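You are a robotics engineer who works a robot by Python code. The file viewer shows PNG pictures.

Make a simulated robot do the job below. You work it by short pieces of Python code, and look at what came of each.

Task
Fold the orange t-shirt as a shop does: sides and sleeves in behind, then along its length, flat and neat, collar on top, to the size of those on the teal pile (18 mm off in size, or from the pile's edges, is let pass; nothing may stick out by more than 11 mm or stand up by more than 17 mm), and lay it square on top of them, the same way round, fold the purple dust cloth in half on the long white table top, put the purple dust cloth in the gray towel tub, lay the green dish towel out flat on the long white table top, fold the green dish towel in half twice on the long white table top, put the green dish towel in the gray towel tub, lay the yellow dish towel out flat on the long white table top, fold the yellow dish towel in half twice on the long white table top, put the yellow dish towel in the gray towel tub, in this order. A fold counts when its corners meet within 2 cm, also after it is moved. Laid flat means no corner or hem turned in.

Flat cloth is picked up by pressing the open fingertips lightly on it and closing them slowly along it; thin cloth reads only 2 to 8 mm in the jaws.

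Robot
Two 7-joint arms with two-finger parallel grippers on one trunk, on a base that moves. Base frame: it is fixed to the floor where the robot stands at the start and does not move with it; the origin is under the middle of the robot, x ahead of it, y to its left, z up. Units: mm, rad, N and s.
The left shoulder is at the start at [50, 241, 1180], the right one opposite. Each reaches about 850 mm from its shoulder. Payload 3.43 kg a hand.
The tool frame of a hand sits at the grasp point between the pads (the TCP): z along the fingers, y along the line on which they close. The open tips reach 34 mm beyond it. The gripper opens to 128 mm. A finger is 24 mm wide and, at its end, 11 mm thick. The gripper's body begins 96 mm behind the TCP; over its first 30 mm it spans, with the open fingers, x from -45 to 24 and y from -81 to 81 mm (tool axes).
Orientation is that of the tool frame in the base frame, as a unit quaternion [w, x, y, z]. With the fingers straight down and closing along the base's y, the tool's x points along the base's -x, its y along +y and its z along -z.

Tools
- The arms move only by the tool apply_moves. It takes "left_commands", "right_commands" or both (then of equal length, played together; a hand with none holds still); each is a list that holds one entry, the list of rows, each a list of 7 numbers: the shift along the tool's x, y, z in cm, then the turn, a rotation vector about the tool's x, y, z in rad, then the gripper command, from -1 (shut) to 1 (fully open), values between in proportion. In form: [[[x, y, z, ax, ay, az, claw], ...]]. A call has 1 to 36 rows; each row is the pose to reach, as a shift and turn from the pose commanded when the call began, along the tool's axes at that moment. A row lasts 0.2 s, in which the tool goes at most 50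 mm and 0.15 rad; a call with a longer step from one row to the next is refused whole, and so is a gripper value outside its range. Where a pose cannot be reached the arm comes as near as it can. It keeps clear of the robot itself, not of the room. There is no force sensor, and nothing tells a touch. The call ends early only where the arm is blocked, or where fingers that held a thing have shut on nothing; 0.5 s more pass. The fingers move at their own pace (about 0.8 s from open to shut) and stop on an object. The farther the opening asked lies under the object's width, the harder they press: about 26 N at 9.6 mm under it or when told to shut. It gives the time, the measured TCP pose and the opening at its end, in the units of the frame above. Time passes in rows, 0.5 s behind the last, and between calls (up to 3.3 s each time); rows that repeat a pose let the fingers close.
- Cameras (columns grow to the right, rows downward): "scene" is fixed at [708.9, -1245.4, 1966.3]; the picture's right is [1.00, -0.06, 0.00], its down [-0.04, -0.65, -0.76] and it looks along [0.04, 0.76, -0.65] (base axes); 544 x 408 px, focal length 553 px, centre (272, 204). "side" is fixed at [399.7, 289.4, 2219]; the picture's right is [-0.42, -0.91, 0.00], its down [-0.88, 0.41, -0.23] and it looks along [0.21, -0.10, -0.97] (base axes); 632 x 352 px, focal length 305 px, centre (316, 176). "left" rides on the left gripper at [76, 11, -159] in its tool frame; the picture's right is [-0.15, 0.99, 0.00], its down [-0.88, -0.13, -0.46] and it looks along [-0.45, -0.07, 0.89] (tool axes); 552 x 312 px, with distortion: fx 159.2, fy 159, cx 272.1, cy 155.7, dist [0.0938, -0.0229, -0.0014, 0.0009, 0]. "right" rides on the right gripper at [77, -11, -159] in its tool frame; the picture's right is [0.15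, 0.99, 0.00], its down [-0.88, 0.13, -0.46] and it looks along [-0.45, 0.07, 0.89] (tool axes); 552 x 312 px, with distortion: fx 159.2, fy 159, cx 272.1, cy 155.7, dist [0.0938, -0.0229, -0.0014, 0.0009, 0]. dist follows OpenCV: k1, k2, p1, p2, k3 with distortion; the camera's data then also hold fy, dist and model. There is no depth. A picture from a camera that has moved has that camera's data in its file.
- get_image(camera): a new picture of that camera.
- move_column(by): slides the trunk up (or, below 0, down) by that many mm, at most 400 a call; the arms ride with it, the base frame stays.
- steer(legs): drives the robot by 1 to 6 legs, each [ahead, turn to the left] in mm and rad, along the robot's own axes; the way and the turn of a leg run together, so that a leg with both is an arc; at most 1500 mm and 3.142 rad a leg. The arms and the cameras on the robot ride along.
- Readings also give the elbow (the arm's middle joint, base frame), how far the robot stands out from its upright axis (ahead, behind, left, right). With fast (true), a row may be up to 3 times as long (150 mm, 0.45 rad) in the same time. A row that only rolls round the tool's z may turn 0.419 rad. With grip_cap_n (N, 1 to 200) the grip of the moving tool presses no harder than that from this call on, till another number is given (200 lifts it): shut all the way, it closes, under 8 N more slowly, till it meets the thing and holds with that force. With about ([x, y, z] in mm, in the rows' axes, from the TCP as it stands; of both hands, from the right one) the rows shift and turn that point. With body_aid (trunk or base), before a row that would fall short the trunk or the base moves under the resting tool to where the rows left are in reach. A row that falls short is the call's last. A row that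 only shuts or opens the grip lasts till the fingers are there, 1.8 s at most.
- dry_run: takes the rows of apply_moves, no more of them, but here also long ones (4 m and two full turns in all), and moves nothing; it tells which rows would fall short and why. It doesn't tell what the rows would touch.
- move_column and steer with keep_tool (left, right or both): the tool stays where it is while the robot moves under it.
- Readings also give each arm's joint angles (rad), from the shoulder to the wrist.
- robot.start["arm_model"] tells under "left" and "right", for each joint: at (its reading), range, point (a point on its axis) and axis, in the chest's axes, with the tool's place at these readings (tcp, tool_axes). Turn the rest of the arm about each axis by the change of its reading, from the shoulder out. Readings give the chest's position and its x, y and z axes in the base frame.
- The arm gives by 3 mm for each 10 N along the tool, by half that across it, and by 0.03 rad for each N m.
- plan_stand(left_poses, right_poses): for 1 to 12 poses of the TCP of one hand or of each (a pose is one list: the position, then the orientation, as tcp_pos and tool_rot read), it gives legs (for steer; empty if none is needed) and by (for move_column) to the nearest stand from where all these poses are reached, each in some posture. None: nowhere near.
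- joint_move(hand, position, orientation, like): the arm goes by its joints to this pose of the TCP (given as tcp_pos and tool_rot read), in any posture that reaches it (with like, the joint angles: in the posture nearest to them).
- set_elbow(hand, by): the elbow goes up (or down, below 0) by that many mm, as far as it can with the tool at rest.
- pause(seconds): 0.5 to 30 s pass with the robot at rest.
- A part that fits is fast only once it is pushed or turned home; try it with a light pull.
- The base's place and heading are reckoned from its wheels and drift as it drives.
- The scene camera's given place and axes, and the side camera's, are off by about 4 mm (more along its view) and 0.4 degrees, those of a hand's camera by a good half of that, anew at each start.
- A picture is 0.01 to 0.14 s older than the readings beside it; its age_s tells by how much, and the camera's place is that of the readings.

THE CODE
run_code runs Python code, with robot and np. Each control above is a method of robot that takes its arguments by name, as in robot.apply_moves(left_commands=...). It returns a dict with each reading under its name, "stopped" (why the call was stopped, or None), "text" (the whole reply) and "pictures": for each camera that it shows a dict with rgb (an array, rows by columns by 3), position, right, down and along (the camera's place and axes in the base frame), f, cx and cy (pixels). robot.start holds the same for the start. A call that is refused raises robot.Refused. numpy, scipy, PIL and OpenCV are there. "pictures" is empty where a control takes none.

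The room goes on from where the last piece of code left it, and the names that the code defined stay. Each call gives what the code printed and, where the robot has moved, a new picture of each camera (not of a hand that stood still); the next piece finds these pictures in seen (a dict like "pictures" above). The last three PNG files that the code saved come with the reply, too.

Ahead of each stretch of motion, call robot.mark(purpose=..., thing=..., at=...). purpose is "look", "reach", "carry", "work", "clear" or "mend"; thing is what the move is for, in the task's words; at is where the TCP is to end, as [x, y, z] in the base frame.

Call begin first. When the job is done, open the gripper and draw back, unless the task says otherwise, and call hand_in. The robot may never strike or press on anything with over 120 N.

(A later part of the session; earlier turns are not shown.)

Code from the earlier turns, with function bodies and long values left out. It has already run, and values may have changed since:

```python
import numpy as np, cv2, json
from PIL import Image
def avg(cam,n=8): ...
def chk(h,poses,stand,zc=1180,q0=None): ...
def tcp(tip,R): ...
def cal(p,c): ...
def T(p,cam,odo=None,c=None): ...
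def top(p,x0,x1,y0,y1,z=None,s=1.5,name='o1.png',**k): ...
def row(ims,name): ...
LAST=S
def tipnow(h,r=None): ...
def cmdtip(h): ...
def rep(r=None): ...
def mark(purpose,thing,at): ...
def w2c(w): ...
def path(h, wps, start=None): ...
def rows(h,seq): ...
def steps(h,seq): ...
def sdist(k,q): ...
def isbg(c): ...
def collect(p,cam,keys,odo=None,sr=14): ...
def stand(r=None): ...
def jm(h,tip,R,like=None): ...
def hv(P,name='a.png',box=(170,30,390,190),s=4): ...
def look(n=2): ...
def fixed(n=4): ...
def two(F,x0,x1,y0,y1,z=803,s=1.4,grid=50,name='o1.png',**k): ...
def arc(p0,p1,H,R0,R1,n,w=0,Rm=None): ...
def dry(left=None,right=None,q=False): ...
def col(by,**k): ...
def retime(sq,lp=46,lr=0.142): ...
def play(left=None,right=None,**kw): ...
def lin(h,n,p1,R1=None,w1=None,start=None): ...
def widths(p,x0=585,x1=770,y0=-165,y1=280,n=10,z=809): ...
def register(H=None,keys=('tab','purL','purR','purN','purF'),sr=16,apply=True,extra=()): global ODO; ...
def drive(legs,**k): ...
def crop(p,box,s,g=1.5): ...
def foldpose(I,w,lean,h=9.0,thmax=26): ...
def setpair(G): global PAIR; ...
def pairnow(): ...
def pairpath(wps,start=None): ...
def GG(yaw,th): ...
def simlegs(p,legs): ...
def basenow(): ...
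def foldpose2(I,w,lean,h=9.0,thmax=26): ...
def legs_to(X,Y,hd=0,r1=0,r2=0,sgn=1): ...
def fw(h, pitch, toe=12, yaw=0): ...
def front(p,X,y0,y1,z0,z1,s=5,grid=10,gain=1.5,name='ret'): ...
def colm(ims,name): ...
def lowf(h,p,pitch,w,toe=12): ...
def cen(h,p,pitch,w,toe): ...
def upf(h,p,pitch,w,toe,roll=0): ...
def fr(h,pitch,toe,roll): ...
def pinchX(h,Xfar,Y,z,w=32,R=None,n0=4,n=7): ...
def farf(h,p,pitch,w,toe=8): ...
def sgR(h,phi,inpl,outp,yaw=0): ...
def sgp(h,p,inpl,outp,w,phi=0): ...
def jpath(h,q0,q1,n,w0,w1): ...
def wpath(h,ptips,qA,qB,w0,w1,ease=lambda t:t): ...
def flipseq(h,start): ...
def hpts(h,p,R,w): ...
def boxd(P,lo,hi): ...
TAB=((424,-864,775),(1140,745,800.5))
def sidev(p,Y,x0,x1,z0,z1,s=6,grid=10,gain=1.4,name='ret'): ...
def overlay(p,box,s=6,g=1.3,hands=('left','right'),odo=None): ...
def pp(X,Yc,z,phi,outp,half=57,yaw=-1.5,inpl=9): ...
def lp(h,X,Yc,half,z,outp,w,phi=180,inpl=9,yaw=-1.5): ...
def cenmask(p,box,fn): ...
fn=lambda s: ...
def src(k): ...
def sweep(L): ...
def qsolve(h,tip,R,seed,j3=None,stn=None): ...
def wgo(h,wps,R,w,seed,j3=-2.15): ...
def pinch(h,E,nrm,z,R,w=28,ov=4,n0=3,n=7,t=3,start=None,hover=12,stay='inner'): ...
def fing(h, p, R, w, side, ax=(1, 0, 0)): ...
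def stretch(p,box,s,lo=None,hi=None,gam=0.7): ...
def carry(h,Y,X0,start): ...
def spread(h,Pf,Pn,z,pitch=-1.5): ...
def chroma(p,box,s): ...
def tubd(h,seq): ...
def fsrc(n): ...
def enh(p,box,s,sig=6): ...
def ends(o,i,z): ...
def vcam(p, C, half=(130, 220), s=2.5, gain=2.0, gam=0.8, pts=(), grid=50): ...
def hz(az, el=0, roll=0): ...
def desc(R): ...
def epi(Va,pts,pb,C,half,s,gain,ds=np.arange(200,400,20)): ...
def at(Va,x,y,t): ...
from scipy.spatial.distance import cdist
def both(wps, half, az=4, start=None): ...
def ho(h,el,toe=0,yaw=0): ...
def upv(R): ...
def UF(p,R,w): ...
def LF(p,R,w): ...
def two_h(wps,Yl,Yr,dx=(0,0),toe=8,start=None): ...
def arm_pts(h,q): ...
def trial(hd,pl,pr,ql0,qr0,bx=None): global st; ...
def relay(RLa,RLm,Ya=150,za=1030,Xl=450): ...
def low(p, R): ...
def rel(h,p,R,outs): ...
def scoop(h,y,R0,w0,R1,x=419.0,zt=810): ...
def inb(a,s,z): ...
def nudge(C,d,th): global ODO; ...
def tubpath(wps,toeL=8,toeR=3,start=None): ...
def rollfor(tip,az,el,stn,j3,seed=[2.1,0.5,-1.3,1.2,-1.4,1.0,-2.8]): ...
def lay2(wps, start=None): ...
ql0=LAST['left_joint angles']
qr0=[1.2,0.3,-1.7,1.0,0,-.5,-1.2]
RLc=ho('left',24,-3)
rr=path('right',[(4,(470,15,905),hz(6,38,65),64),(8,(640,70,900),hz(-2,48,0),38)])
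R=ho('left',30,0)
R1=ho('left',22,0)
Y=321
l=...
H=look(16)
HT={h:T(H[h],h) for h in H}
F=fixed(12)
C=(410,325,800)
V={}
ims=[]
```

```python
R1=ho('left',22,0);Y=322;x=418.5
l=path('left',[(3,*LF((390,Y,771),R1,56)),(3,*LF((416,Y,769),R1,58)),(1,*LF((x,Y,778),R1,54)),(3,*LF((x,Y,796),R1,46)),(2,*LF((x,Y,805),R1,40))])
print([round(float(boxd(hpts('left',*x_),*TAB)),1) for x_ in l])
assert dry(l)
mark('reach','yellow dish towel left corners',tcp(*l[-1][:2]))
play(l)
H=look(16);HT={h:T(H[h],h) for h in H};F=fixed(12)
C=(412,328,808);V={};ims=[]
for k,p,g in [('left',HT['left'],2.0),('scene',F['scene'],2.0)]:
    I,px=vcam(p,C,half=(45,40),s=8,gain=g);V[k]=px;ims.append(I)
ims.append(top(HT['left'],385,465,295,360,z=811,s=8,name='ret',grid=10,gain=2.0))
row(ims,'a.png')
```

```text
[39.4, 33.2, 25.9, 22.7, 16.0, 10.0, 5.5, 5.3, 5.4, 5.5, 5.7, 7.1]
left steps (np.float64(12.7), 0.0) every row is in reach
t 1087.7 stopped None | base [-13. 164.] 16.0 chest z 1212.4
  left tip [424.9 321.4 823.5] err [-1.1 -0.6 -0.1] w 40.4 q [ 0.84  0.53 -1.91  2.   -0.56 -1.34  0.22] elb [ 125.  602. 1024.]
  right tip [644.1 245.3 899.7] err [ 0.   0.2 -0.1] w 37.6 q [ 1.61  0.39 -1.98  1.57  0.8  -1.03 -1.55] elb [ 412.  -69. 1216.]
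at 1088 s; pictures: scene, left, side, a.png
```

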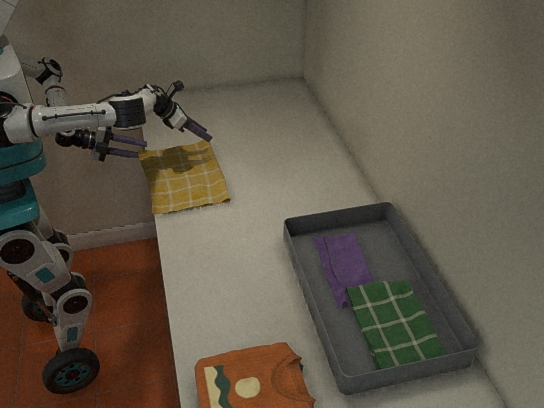

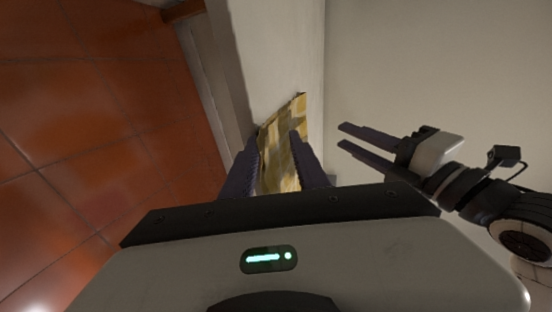

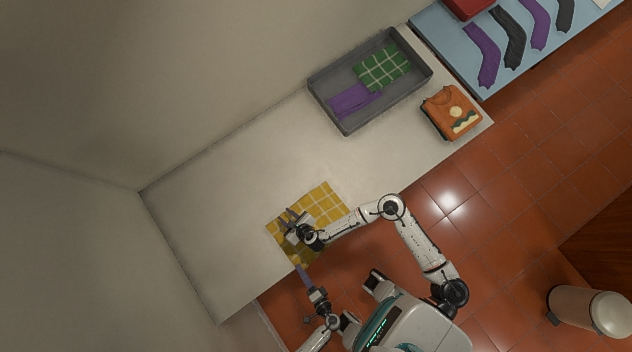

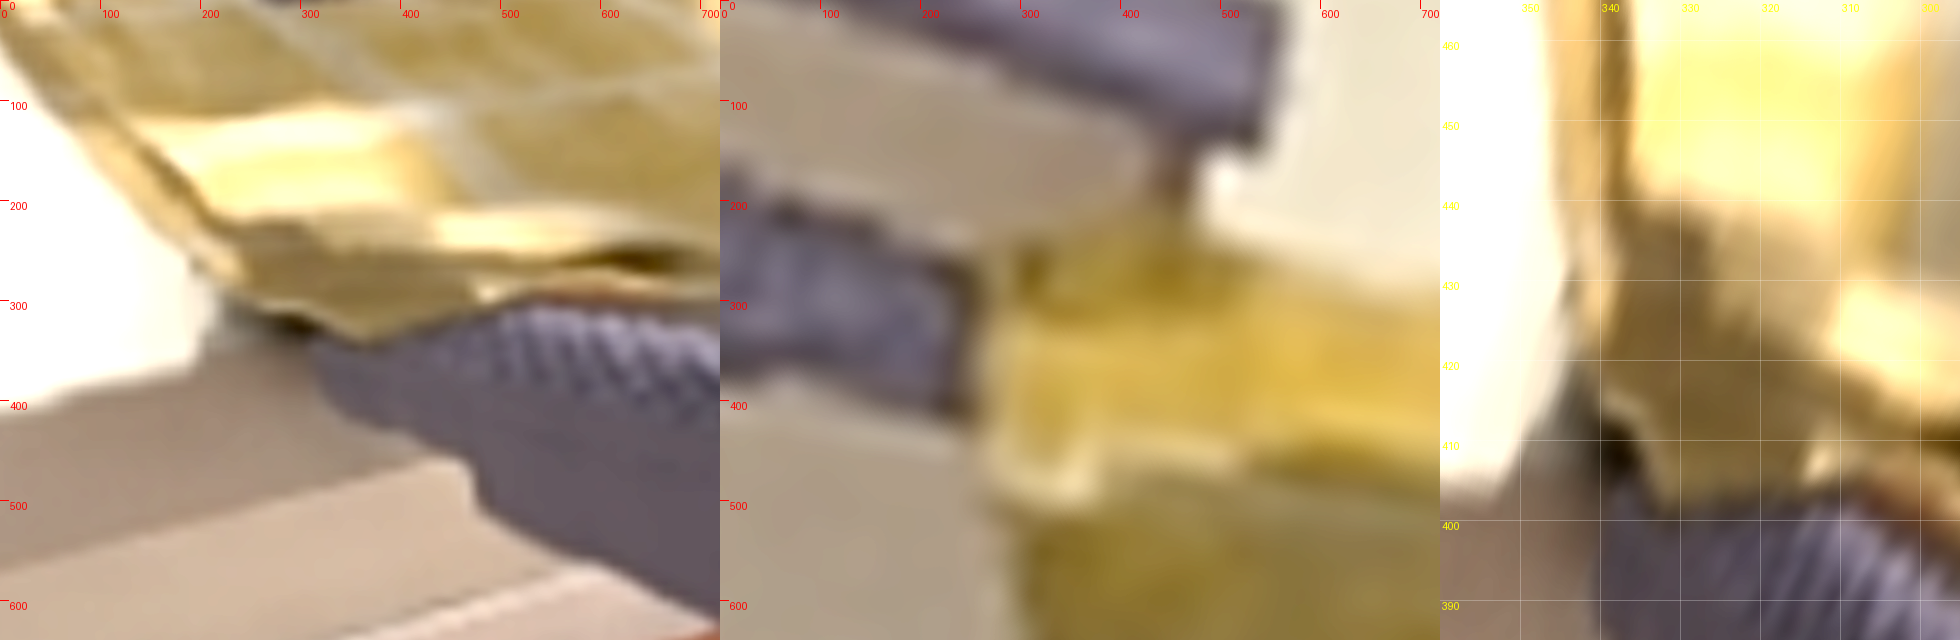

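```python
H=look(40);HT={h:T(H[h],h) for h in H};F=fixed(30)
a=stretch(H['left'],(248,122,276,166),20,25,75,gam=1.0).rotate(90,expand=True)
b_=vcam(F['scene'],(412,325,810),half=(35,35),s=9,gain=2.0)[0]
row([a,b_,top(F['side'],385,455,280,350,z=812,s=9,name='ret',grid=10,gain=1.7)],'a.png')
```

```text
at 1088 s; pictures: none, as the robot has not moved
```

```python
row([a,b_,top(F['side'],385,455,280,350,z=812,s=9,name='ret',grid=10,gain=1.7)],'d.png');print(a.size,fsrc('row'))
```

```text
(880, 560) def row(ims,name):
    W=sum(i.width for i in ims);H=max(i.height for i in ims);I=Image.new('RGB',(W,H));x=0
    for i in ims: I.paste(i,(x,0));x+=i.width
    I.save(name)
at 1088 s; pictures: none, as the robot has not moved
```

```python
import os
print(os.getcwd(),[(f,os.path.getsize(f)) for f in os.listdir('.') if f.endswith('.png')],type(row),type(Image))
W=Image.new('RGB',(a.width+b_.width,max(a.height,b_.height)));W.paste(a,(0,0));W.paste(b_,(a.width,0));W.save('e.png')
```

```text
/workdir/runs/start0 [('o3.png', 1612090), ('a.png', 611651), ('c.png', 463650), ('scene.png', 1659293), ('o1.png', 795551), ('d.png', 611651), ('o2.png', 517794), ('side.png', 1404497), ('b.png', 490165)] <class 'function'> <class 'module'>
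at 1088 s; pictures: e.png
```

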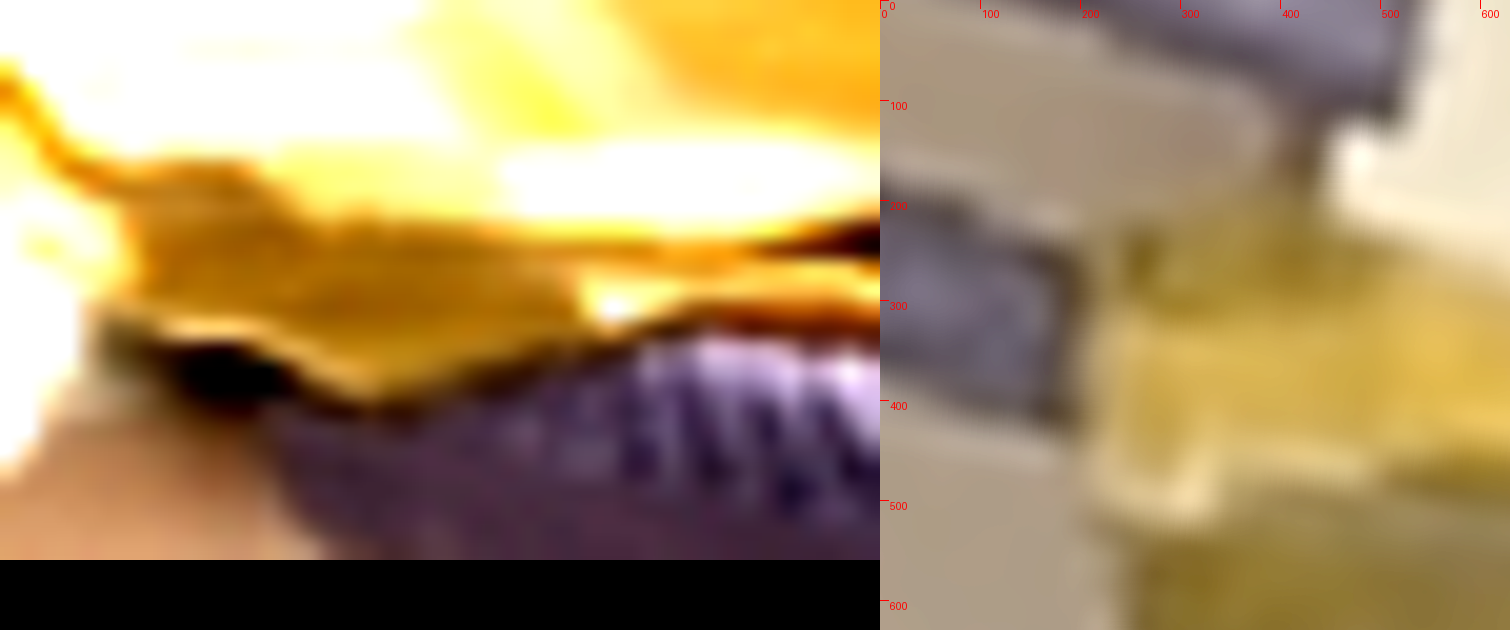

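```python
R1=ho('left',22,0);Y=322
a=LF((421,Y,811),R1,12);b_=LF((421,Y,812),R1,4)
l=path('left',[(2,*LF((420,Y,810),R1,26))]);p=l[-1][0]
l+=[(p,R1,12),(a[0],R1,0),(b_[0],R1,0),(b_[0],R1,0),(b_[0],R1,0)]
RRa=hz(10,52,0)
rr=path('right',[(7,(640,322,850),RRa,38)])
print([round(float(boxd(hpts('left',*x_),*TAB)),1) for x_ in l],min(round(cdist(hpts('left',*a_),hpts('right',*c_)).min()) for a_,c_ in zip(l,rr)))
assert dry(l,rr+path('right',[(3,(650,325,808),RRa,38)],start=rr[-1]))
play(l,rr)
H=look(12);HT={h:T(H[h],h) for h in H};F=fixed(12)
row([top(HT['right'],590,700,270,390,z=806,s=6,name='ret',grid=10,gain=1.6),top(F['side'],590,700,270,390,z=806,s=6,name='ret',grid=10,gain=1.7)],'a.png')
row([vcam(HT['left'],(645,335,810),half=(70,45),s=7,gain=2.0)[0],sidev(F['scene'],-12,600,700,785,850,s=8,gain=2.0)],'b.png')
```

```text
[8.5, 8.1, 8.0, 7.6, 7.1, 7.1, 7.1] 136
left steps (np.float64(5.7), 0.0) right steps (np.float64(20.8), 0.02) every row is in reach
t 1089.6 stopped None | base [-13. 164.] 16.0 chest z 1212.4
  left tip [421.1 320.9 813.4] err [-0.7 -1.1 -0.5] w 2.7 q [ 0.82  0.53 -1.92  1.97 -0.59 -1.34  0.24] elb [ 122.  600. 1019.]
  right tip [639.7 321.6 849.9] err [-0.3 -0.4 -0.1] w 37.6 q [ 1.47  0.08 -1.94  1.16  0.91 -1.04 -1.62] elb [ 400.   25. 1175.]
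at 1090 s; pictures: scene, right, left, side, a.png, b.png
```

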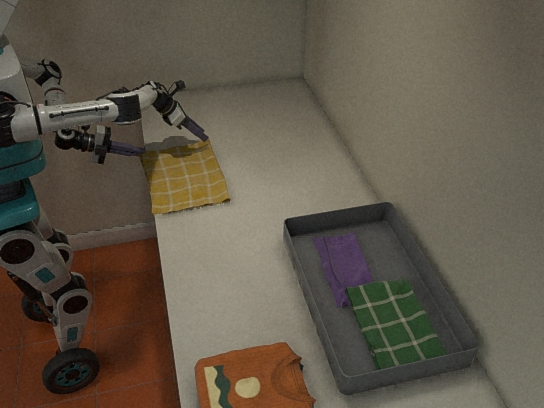

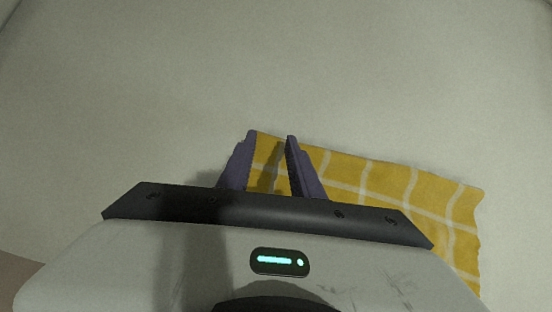

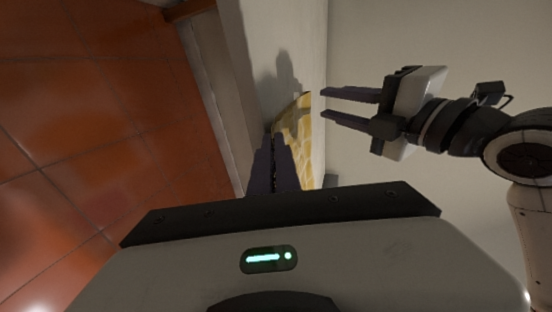

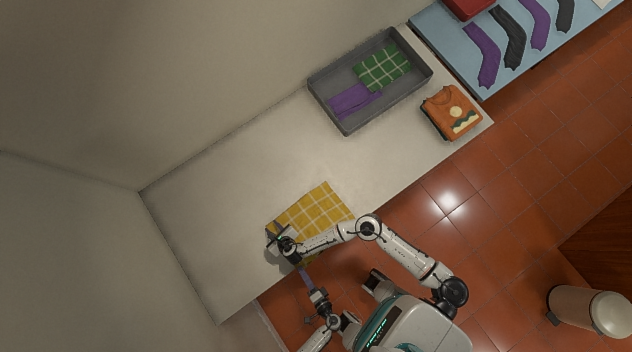

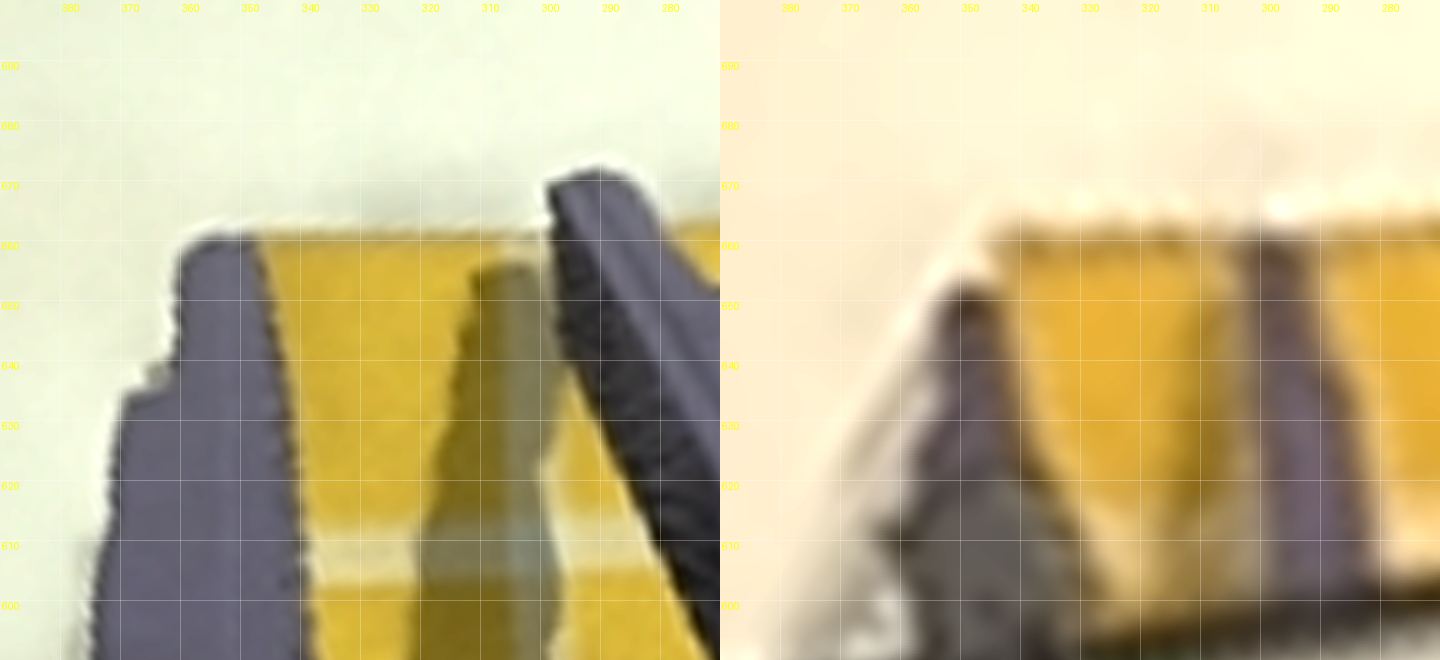

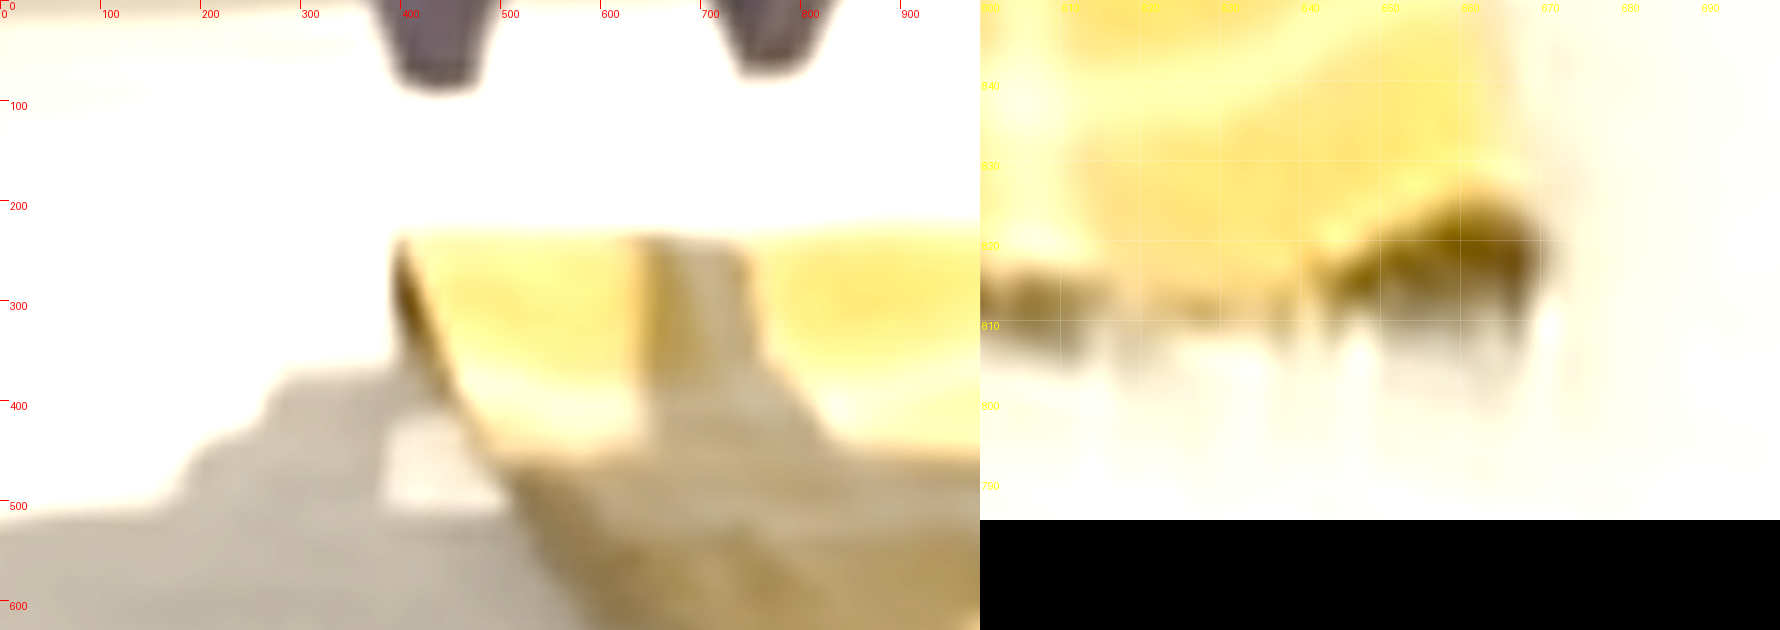

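```python
RRa=hz(10,52,0);a=np.radians(10);nr=np.array([np.sin(a),-np.cos(a),0]);off=12*RRa[:,0]
O=np.array([636,346.5,801.0]);c0=O+nr*19+off;c1=O+nr*35.5+off+[0,0,0.5]
rr=path('right',[(3,c0+[0,0,16],RRa,38),(3,c0,RRa,38)]);k=len(rr)
rr+=lin('right',9,c1,RRa,0,start=rr[-1]);rr+=[rr[-1]]*2
assert dry(None,rr)
mark('reach','yellow dish towel fold end',tcp(c1,RRa))
play(None,rr[:k],show=False);Hm=T(avg('right',3),'right');play(None,rr[k:])
H=look(12);HT={h:T(H[h],h) for h in H};F=fixed(12)
row([top(Hm,590,700,270,390,z=804,s=5,name='ret',grid=10,gain=1.6),stretch(H['right'],(235,100,315,165),8.5,5,140),top(F['side'],590,700,270,390,z=806,s=5,name='ret',grid=10,gain=1.7)],'a.png')
row([vcam(HT['left'],(645,320,812),half=(60,45),s=7,gain=2.0)[0],vcam(F['scene'],(645,320,812),half=(60,45),s=7,gain=2.0)[0]],'b.png')
```

```text
right steps (np.float64(12.2), 0.0) every row is in reach
t 1093.5 stopped None | base [-13. 164.] 16.0 chest z 1212.4
  left tip [421.6 321.2 813.5] err [-0.1 -0.8 -0.3] w 2.7 q [ 0.83  0.53 -1.92  1.97 -0.59 -1.33  0.24] elb [ 122.  600. 1019.]
  right tip [650.2 314.2 810. ] err [-1.3  1.   1.1] w 5.1 q [ 1.39  0.07 -1.96  1.06  0.86 -0.96 -1.62] elb [ 395.   27. 1149.]
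at 1094 s; pictures: scene, right, side, a.png, b.png
```

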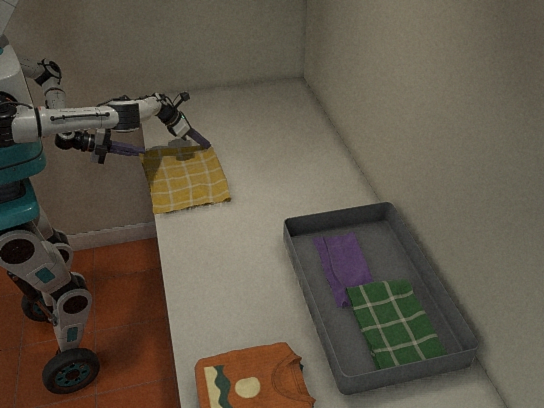

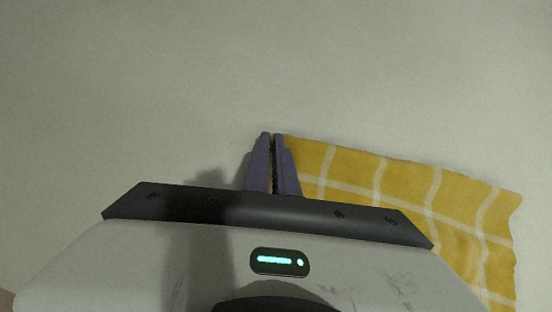

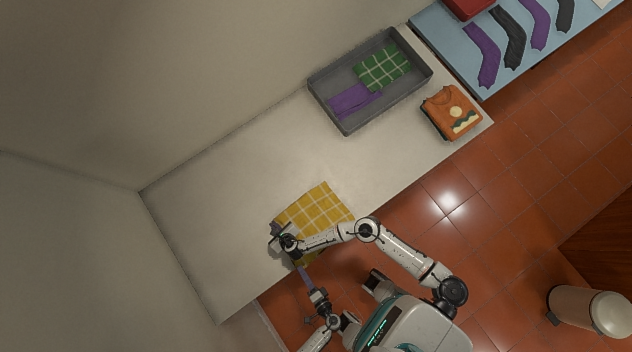

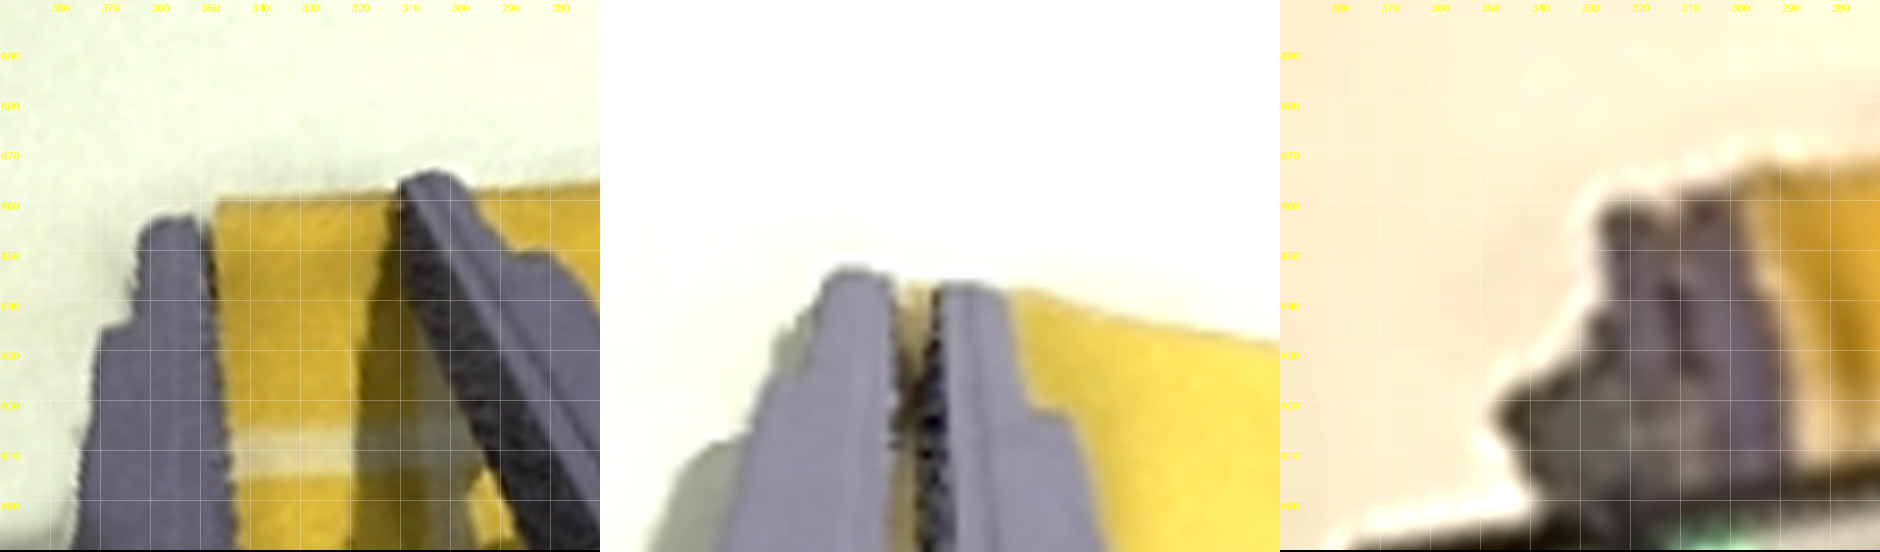

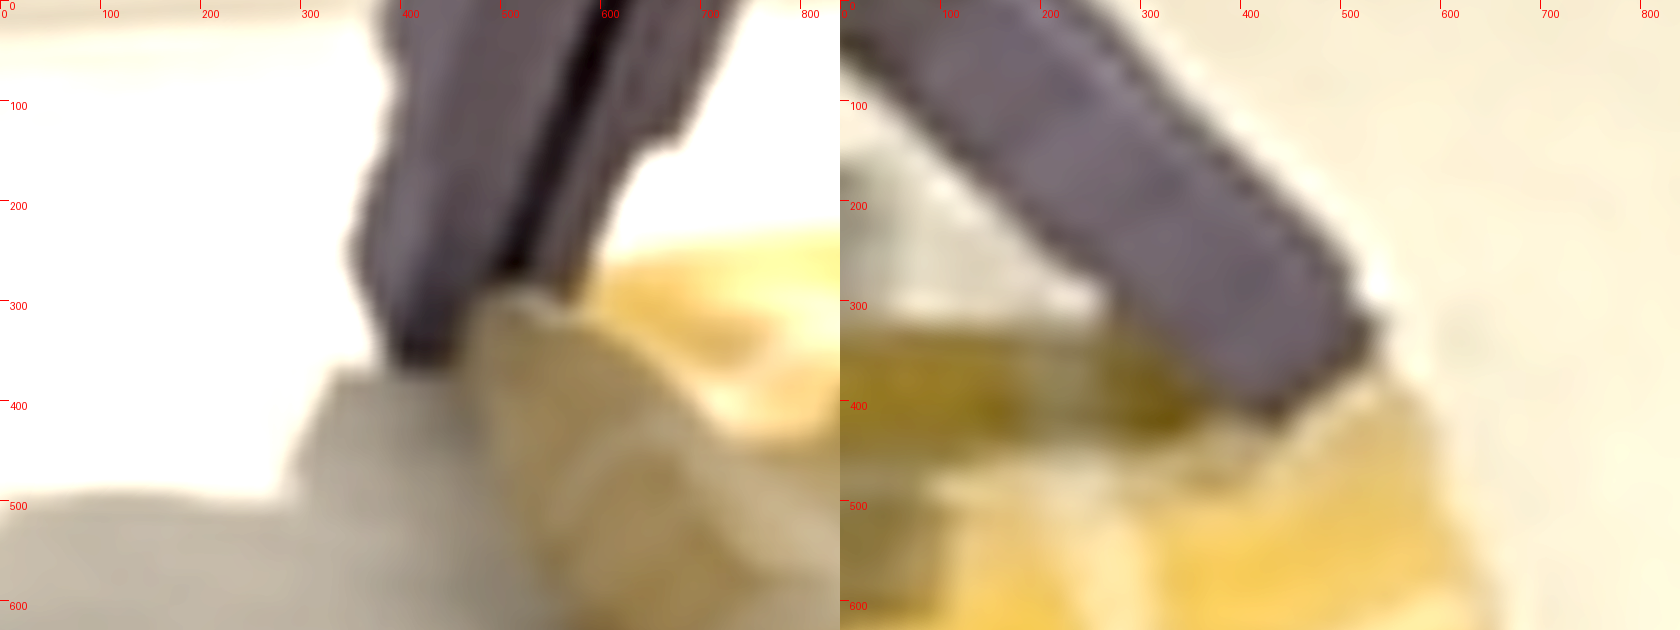

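```python
st,zc=stand()
l1=path('left',[(5,(426,292,850),hz(-2,22,-62),0),(5,(432,243,897),hz(-4,22,-25),0),(6,(437,190,938),hz(-4,24,15),0)])
r1=path('right',[(5,(654,288,848),hz(10,52,3),0),(5,(659,240,892),hz(9,52,8),0),(6,(664,188,930),hz(8,52,14),0)])
ql=chk('left',[(tcp(*x[:2]),x[1]) for x in l1[3::4]],st,zc,LAST['left_joint angles'])
qr=chk('right',[(tcp(*x[:2]),x[1]) for x in r1[3::4]],st,zc,LAST['right_joint angles'])
print([round(float(boxd(hpts('left',*x),*TAB))) for x in l1],dry(l1,r1))
l2=path('left',[(5,(441,105,888),hz(-12,26,52),0),(4,(444,48,846),hz(-18,28,74),0),(3,(445,18,829),hz(-20,28,80),0)],start=l1[-1])
r2=path('right',[(5,(668,110,884),hz(18,48,34),0),(4,(671,56,846),hz(24,44,52),0),(3,(672,28,830),hz(26,42,58),0)],start=r1[-1])
for hd in(0,-10):
    s2=(st[0],st[1],hd);print(hd)
    _=chk('left',[(tcp(*x[:2]),x[1]) for x in [l1[-1]]+l2[1::2]],s2,zc,ql[-1])
    _=chk('right',[(tcp(*x[:2]),x[1]) for x in [r1[-1]]+r2[3::4]],s2,zc,qr[-1])
print([round(float(boxd(hpts('left',*x),*TAB))) for x in l2],[round(float(boxd(hpts('right',*x),*TAB))) for x in r2],min(round(cdist(hpts('left',*a_),hpts('right',*c_)).min()) for a_,c_ in zip(l1+l2,r1+r2)))
```

```text
left [393. 301. 854.] err 0.0 0.0 q [ 0.94  0.46 -1.99  2.03 -0.49 -1.42 -0.13] elb [ 153.  590. 1038.]
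left [398. 265. 891.] err 0.0 0.0 q [ 1.11  0.32 -2.06  2.09 -0.33 -1.53 -0.6 ] elb [ 200.  563. 1072.]
left [403. 223. 928.] err 0.0 0.0 q [ 1.3   0.13 -2.09  2.1  -0.09 -1.63 -1.06] elb [ 246.  516. 1121.]
left [406. 192. 952.] err 0.0 0.0 q [ 1.44 -0.02 -2.08  2.08  0.11 -1.66 -1.38] elb [ 269.  474. 1163.]
right [633. 291. 865.] err 0.0 0.0 q [ 1.45  0.16 -1.94  1.19  0.87 -1.   -1.6 ] elb [ 404.    2. 1168.]
right [636. 257. 902.] err 0.0 0.0 q [ 1.53  0.29 -1.91  1.36  0.89 -1.05 -1.54] elb [ 411.  -37. 1192.]
right [640. 215. 935.] err 0.0 0.0 q [ 1.59  0.43 -1.89  1.5   0.91 -1.09 -1.5 ] elb [ 411.  -80. 1211.]
right [643. 185. 957.] err 0.0 0.0 q [ 1.63  0.53 -1.87  1.58  0.94 -1.12 -1.47] elb [ 407. -110. 1222.]
left steps (np.float64(15.0), 0.154) right steps (np.float64(14.2), 0.026) every row is in reach
[8, 12, 19, 27, 35, 44, 53, 63, 73, 82, 91, 102, 112, 118, 123, 124] True
0
left [406. 192. 952.] err 0.1 0.0 q [ 1.43  0.17 -2.13  2.24  0.12 -1.89 -1.26] elb [ 341.  443. 1159.]
left [407. 171. 939.] err 0.0 0.0 q [ 1.47  0.09 -2.19  2.18  0.16 -1.84 -1.37] elb [ 344.  417. 1169.]
left [410. 129. 914.] err 0.0 0.0 q [ 1.51 -0.06 -2.26  2.05  0.22 -1.72 -1.61] elb [ 344.  372. 1182.]
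left [412.  97. 892.] err 0.1 0.0 q [ 1.51 -0.15 -2.3   1.94  0.24 -1.61 -1.85] elb [ 340.  346. 1179.]
left [415.  69. 870.] err 0.1 0.0 q [ 1.47 -0.2  -2.31  1.84  0.22 -1.51 -2.08] elb [ 335.  332. 1167.]
left [416.  45. 854.] err 0.1 0.0 q [ 1.4  -0.22 -2.3   1.73  0.18 -1.46 -2.25] elb [ 329.  324. 1148.]
left [417.  28. 845.] err 0.1 0.0 q [ 1.33 -0.22 -2.27  1.66  0.14 -1.43 -2.37] elb [ 324.  323. 1129.]
right [643. 185. 957.] err 0.0 0.0 q [ 1.57  0.1  -1.82  1.2   1.03 -1.02 -1.69] elb [ 347.  -86. 1209.]
right [646. 121. 921.] err 0.0 0.0 q [ 1.5   0.33 -1.83  1.36  0.91 -0.84 -1.53] elb [ 335. -159. 1186.]
right [648.  58. 878.] err 0.0 0.0 q [ 1.36  0.53 -1.8   1.4   0.78 -0.6  -1.35] elb [ 307. -216. 1151.]
right [649.  17. 853.] err 0.0 0.0 q [ 1.28  0.63 -1.77  1.37  0.76 -0.43 -1.3 ] elb [ 286. -243. 1133.]
-10
left [406. 192. 952.] err 0.1 0.0 q [ 1.6   0.14 -2.32  2.35  0.33 -1.99 -0.91] elb [ 388.  370. 1207.]
left [407. 171. 939.] err 0.1 0.0 q [ 1.62  0.05 -2.36  2.28  0.36 -1.92 -1.03] elb [ 384.  342. 1215.]
left [410. 129. 914.] err 0.0 0.0 q [ 1.65 -0.09 -2.41  2.15  0.4  -1.79 -1.32] elb [ 374.  301. 1220.]
left [412.  97. 892.] err 0.1 0.0 q [ 1.61 -0.15 -2.42  2.05  0.38 -1.69 -1.6 ] elb [ 368.  284. 1211.]
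left [415.  69. 870.] err 0.2 0.0 q [ 1.56 -0.17 -2.42  1.94  0.33 -1.6  -1.87] elb [ 366.  278. 1193.]
left [416.  45. 854.] err 0.2 0.0 q [ 1.48 -0.17 -2.39  1.84  0.28 -1.56 -2.07] elb [ 363.  278. 1171.]
left [417.  28. 845.] err 0.1 0.0 q [ 1.41 -0.16 -2.35  1.78  0.23 -1.53 -2.2 ] elb [ 361.  281. 1151.]
right [643. 185. 957.] err 0.2 0.0 q [ 1.53 -0.19 -1.78  0.91  1.11 -0.96 -1.89] elb [ 304.  -57. 1196.]
right [646. 121. 921.] err 0.0 0.0 q [ 1.46  0.06 -1.8   1.11  1.02 -0.78 -1.73] elb [ 298. -133. 1174.]
right [648.  58. 878.] err 0.0 0.0 q [ 1.35  0.25 -1.77  1.16  0.97 -0.56 -1.6 ] elb [ 276. -190. 1140.]
right [649.  17. 853.] err 0.0 0.0 q [ 1.27  0.34 -1.75  1.13  1.03 -0.4  -1.62] elb [ 259. -215. 1122.]
[120, 111, 98, 85, 73, 62, 52, 41, 33, 26, 20, 17] [117, 108, 97, 84, 73, 63, 52, 42, 34, 27, 21, 18] 94
at 1094 s; pictures: scene, side
```

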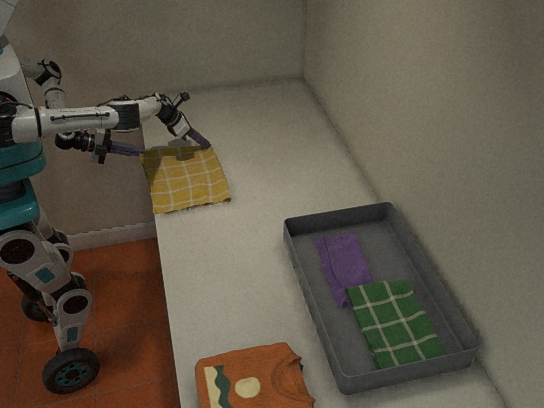

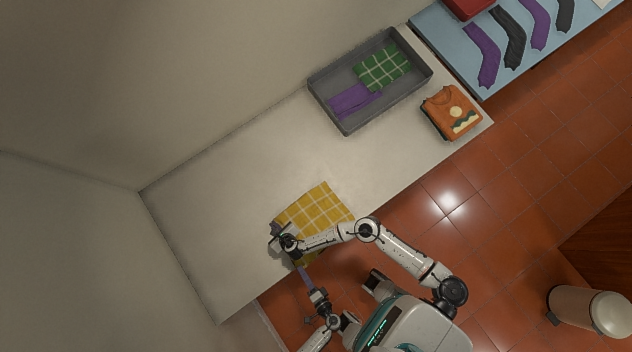

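```python
print(fsrc('play')); print(fsrc('dry')); print(fsrc('drive')); print(fsrc('mark')); print(fsrc('path')); print(fsrc('rel')); print(fsrc('look')); print(fsrc('cmdtip')); print(fsrc('rep'))
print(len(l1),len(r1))
rep()
```

```text
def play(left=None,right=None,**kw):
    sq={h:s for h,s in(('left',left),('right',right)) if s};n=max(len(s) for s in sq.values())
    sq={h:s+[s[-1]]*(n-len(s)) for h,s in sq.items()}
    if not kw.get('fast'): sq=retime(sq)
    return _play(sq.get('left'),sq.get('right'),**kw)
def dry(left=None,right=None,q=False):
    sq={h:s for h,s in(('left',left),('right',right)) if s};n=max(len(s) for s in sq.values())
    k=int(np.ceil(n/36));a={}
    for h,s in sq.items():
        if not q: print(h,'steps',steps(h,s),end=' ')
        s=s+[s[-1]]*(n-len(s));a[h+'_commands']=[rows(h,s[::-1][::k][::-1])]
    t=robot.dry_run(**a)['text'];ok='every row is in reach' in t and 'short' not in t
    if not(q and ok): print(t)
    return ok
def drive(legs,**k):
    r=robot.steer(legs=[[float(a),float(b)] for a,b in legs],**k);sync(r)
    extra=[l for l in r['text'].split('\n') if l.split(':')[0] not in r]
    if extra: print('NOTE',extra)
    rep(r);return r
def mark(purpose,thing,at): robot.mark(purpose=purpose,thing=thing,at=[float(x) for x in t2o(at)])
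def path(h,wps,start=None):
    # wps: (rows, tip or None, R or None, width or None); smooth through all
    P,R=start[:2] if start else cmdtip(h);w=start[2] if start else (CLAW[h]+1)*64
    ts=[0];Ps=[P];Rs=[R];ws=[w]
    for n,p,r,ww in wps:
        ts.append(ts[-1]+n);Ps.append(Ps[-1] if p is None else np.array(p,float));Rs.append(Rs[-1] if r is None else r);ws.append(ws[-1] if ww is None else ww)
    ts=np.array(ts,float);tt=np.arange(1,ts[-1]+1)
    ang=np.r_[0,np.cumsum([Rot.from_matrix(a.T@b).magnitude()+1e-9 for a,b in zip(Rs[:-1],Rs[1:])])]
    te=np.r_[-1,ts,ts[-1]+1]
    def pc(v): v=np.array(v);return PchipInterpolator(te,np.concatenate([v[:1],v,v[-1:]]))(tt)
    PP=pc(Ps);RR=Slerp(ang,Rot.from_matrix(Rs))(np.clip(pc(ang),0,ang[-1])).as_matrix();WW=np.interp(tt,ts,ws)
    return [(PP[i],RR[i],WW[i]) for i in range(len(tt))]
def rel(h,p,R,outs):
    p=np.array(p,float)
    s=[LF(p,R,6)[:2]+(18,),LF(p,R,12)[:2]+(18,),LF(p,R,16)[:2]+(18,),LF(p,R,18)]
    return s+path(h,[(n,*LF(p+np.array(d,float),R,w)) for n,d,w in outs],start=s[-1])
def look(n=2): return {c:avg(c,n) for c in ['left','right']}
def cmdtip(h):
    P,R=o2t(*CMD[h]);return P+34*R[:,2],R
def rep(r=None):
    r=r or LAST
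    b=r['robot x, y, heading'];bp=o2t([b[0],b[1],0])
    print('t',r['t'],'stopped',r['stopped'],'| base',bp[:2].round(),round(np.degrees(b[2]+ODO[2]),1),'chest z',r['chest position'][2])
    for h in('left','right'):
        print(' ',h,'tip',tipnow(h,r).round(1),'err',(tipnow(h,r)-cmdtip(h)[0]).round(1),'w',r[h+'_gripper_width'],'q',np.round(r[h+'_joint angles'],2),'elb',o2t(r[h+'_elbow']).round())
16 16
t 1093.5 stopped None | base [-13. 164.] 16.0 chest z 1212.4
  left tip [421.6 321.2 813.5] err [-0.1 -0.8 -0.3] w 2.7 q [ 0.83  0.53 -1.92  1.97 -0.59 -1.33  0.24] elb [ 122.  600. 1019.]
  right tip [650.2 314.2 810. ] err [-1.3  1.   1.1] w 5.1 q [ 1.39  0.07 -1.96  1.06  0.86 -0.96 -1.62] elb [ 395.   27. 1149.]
at 1094 s; pictures: none, as the robot has not moved
```

```python
for f in ['fixed','top','two','row','sidev','vcam','tri','epi','onz','stretch','T','LF','low','hz','ho','chk','stand','trial']: print(fsrc(f))
for a,b in zip(l1,r1): print(a[0].round(),desc(a[1]),round(a[2]),'|',b[0].round(),desc(b[1]),round(b[2]))
```

```text
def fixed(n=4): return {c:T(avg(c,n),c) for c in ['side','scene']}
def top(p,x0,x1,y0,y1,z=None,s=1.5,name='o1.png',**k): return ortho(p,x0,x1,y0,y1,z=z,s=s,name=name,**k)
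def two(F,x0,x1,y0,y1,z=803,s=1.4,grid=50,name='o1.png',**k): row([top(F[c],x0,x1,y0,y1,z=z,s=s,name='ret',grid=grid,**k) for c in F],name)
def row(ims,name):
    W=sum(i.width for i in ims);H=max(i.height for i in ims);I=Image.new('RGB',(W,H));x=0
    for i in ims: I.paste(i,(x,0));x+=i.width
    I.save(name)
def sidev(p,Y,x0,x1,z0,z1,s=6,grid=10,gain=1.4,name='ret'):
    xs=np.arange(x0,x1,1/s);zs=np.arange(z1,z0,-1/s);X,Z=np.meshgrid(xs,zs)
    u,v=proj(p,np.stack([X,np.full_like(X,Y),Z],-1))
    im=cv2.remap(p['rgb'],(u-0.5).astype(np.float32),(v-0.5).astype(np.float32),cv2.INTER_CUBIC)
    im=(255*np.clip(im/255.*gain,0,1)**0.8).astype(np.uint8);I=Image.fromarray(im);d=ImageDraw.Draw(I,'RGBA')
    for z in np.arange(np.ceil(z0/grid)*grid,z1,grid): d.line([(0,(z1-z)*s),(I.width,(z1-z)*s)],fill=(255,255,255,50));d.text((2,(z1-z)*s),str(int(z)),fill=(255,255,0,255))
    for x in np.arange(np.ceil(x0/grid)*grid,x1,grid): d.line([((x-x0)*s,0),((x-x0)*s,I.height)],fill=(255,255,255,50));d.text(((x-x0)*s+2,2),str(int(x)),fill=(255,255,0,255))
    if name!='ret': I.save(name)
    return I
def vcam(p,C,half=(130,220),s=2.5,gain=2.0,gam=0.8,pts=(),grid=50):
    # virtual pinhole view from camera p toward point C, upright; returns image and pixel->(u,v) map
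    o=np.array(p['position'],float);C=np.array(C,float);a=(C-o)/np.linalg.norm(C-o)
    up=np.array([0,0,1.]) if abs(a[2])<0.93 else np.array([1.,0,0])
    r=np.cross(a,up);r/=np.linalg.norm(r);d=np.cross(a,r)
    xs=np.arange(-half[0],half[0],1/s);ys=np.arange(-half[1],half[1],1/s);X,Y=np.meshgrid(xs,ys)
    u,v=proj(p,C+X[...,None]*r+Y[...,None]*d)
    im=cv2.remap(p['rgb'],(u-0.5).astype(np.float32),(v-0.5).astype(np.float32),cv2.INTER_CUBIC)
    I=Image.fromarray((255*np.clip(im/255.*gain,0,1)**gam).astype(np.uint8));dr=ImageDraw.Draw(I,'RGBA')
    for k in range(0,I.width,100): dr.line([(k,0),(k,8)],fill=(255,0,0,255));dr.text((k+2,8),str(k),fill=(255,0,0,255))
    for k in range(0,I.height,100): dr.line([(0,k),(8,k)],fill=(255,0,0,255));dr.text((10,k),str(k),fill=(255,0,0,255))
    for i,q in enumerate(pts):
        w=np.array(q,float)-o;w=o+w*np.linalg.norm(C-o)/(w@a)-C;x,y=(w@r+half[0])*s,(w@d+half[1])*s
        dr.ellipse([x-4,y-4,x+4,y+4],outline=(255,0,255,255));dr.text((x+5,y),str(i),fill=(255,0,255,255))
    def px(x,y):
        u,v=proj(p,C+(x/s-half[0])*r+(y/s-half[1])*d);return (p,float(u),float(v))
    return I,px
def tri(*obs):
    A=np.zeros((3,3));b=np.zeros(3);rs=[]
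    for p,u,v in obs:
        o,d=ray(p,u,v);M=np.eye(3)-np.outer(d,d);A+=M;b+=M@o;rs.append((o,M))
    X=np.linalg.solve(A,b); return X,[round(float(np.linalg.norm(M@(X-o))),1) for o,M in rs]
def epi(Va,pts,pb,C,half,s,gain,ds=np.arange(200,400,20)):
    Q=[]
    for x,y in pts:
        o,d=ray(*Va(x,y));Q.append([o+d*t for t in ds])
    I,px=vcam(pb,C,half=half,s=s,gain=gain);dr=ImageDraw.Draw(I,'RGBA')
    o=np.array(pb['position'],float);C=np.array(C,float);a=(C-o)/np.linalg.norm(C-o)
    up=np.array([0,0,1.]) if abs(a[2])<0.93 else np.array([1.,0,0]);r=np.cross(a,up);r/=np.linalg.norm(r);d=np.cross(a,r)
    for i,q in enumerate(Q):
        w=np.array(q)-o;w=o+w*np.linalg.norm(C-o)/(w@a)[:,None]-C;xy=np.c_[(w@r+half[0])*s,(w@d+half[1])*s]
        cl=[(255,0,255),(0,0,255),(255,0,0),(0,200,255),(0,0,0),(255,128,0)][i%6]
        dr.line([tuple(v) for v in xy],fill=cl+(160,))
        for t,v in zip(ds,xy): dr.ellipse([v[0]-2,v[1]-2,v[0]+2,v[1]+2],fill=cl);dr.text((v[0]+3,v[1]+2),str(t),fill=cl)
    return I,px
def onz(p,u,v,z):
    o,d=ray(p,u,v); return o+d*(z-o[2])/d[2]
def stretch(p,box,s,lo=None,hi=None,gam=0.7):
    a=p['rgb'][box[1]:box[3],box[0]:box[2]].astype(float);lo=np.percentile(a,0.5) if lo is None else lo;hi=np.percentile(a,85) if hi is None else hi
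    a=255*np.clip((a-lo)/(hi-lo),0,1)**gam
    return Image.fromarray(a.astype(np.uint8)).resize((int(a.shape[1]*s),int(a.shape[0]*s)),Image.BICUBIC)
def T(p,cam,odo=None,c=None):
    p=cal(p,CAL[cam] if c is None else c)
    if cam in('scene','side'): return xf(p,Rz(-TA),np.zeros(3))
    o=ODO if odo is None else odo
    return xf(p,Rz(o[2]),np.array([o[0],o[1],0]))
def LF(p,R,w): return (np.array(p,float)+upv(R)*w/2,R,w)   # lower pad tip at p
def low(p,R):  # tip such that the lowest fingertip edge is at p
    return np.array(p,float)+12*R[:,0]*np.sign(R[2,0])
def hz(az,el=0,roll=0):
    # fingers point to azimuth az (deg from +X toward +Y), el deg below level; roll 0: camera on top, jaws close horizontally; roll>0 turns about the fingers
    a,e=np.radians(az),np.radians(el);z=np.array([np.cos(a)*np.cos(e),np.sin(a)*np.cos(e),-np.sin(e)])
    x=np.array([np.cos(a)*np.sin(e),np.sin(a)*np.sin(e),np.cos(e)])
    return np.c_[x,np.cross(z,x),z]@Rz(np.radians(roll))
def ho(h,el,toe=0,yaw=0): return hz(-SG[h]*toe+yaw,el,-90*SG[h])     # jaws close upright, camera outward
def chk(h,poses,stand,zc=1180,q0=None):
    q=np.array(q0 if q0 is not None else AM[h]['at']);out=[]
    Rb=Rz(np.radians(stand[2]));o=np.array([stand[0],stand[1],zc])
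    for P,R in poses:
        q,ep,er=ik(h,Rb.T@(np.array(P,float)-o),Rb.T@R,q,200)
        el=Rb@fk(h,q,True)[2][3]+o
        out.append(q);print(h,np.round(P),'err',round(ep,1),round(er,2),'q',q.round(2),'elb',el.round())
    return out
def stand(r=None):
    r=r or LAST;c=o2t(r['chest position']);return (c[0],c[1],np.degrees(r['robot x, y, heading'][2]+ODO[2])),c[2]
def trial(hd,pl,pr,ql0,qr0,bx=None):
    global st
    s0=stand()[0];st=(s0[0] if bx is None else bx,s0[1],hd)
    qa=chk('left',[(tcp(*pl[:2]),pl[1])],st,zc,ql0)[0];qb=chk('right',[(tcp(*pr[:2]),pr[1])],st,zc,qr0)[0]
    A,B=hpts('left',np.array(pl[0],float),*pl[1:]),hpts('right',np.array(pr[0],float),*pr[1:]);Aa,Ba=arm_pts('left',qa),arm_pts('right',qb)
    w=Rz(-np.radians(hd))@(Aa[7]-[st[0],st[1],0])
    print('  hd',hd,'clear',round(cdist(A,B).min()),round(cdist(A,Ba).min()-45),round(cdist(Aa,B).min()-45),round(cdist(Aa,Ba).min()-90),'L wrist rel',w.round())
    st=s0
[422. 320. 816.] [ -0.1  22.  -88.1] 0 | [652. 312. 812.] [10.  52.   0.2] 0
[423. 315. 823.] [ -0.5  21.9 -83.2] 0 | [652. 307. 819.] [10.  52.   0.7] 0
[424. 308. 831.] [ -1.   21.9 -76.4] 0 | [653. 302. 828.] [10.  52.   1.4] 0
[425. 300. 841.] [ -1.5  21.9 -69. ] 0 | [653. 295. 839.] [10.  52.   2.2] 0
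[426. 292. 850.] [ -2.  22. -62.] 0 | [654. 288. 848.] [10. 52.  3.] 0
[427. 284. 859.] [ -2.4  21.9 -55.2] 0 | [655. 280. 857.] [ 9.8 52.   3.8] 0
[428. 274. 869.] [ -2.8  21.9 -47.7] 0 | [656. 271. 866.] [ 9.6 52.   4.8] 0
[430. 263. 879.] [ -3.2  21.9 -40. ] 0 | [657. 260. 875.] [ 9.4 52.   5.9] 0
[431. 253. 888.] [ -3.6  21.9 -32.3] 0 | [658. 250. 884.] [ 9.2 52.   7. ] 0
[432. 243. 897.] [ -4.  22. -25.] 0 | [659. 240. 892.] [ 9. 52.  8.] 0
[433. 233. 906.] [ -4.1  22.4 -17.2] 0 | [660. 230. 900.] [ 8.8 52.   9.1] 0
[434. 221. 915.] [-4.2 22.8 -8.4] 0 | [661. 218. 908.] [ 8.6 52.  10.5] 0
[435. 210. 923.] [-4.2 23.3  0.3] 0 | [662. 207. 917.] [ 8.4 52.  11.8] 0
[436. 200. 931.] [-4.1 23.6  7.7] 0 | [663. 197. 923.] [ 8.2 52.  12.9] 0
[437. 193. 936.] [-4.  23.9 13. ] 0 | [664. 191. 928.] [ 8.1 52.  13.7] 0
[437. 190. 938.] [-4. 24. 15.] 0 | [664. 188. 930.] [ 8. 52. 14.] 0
at 1094 s; pictures: none, as the robot has not moved
```

```python
mark('work','yellow dish towel',[444,6,824])
r=play(l1,r1);rep()
F=fixed();H=look();HT={h:T(H[h],h) for h in H}
row([stretch(F['scene'],(60,120,330,330),3,gam=0.9,hi=255),stretch(F['side'],(230,60,400,260),3.1,gam=0.9,hi=255)],'o1.png')
```

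```text
t 1097.3 stopped None | base [-13. 164.] 16.0 chest z 1212.8
  left tip [436.4 189.9 938. ] err [-0.6 -0.1  0. ] w 2.7 q [ 1.45 -0.02 -2.09  2.08  0.12 -1.66 -1.36] elb [ 271.  471. 1167.]
  right tip [663.8 188.4 929.8] err [-0.2  0.4 -0.2] w 4.2 q [ 1.63  0.52 -1.88  1.57  0.94 -1.12 -1.46] elb [ 407. -108. 1224.]
t 1097.3 stopped None | base [-13. 164.] 16.0 chest z 1212.8
  left tip [436.4 189.9 938. ] err [-0.6 -0.1  0. ] w 2.7 q [ 1.45 -0.02 -2.09  2.08  0.12 -1.66 -1.36] elb [ 271.  471. 1167.]
  right tip [663.8 188.4 929.8] err [-0.2  0.4 -0.2] w 4.2 q [ 1.63  0.52 -1.88  1.57  0.94 -1.12 -1.46] elb [ 407. -108. 1224.]
at 1097 s; pictures: scene, right, left, side, o1.png
```

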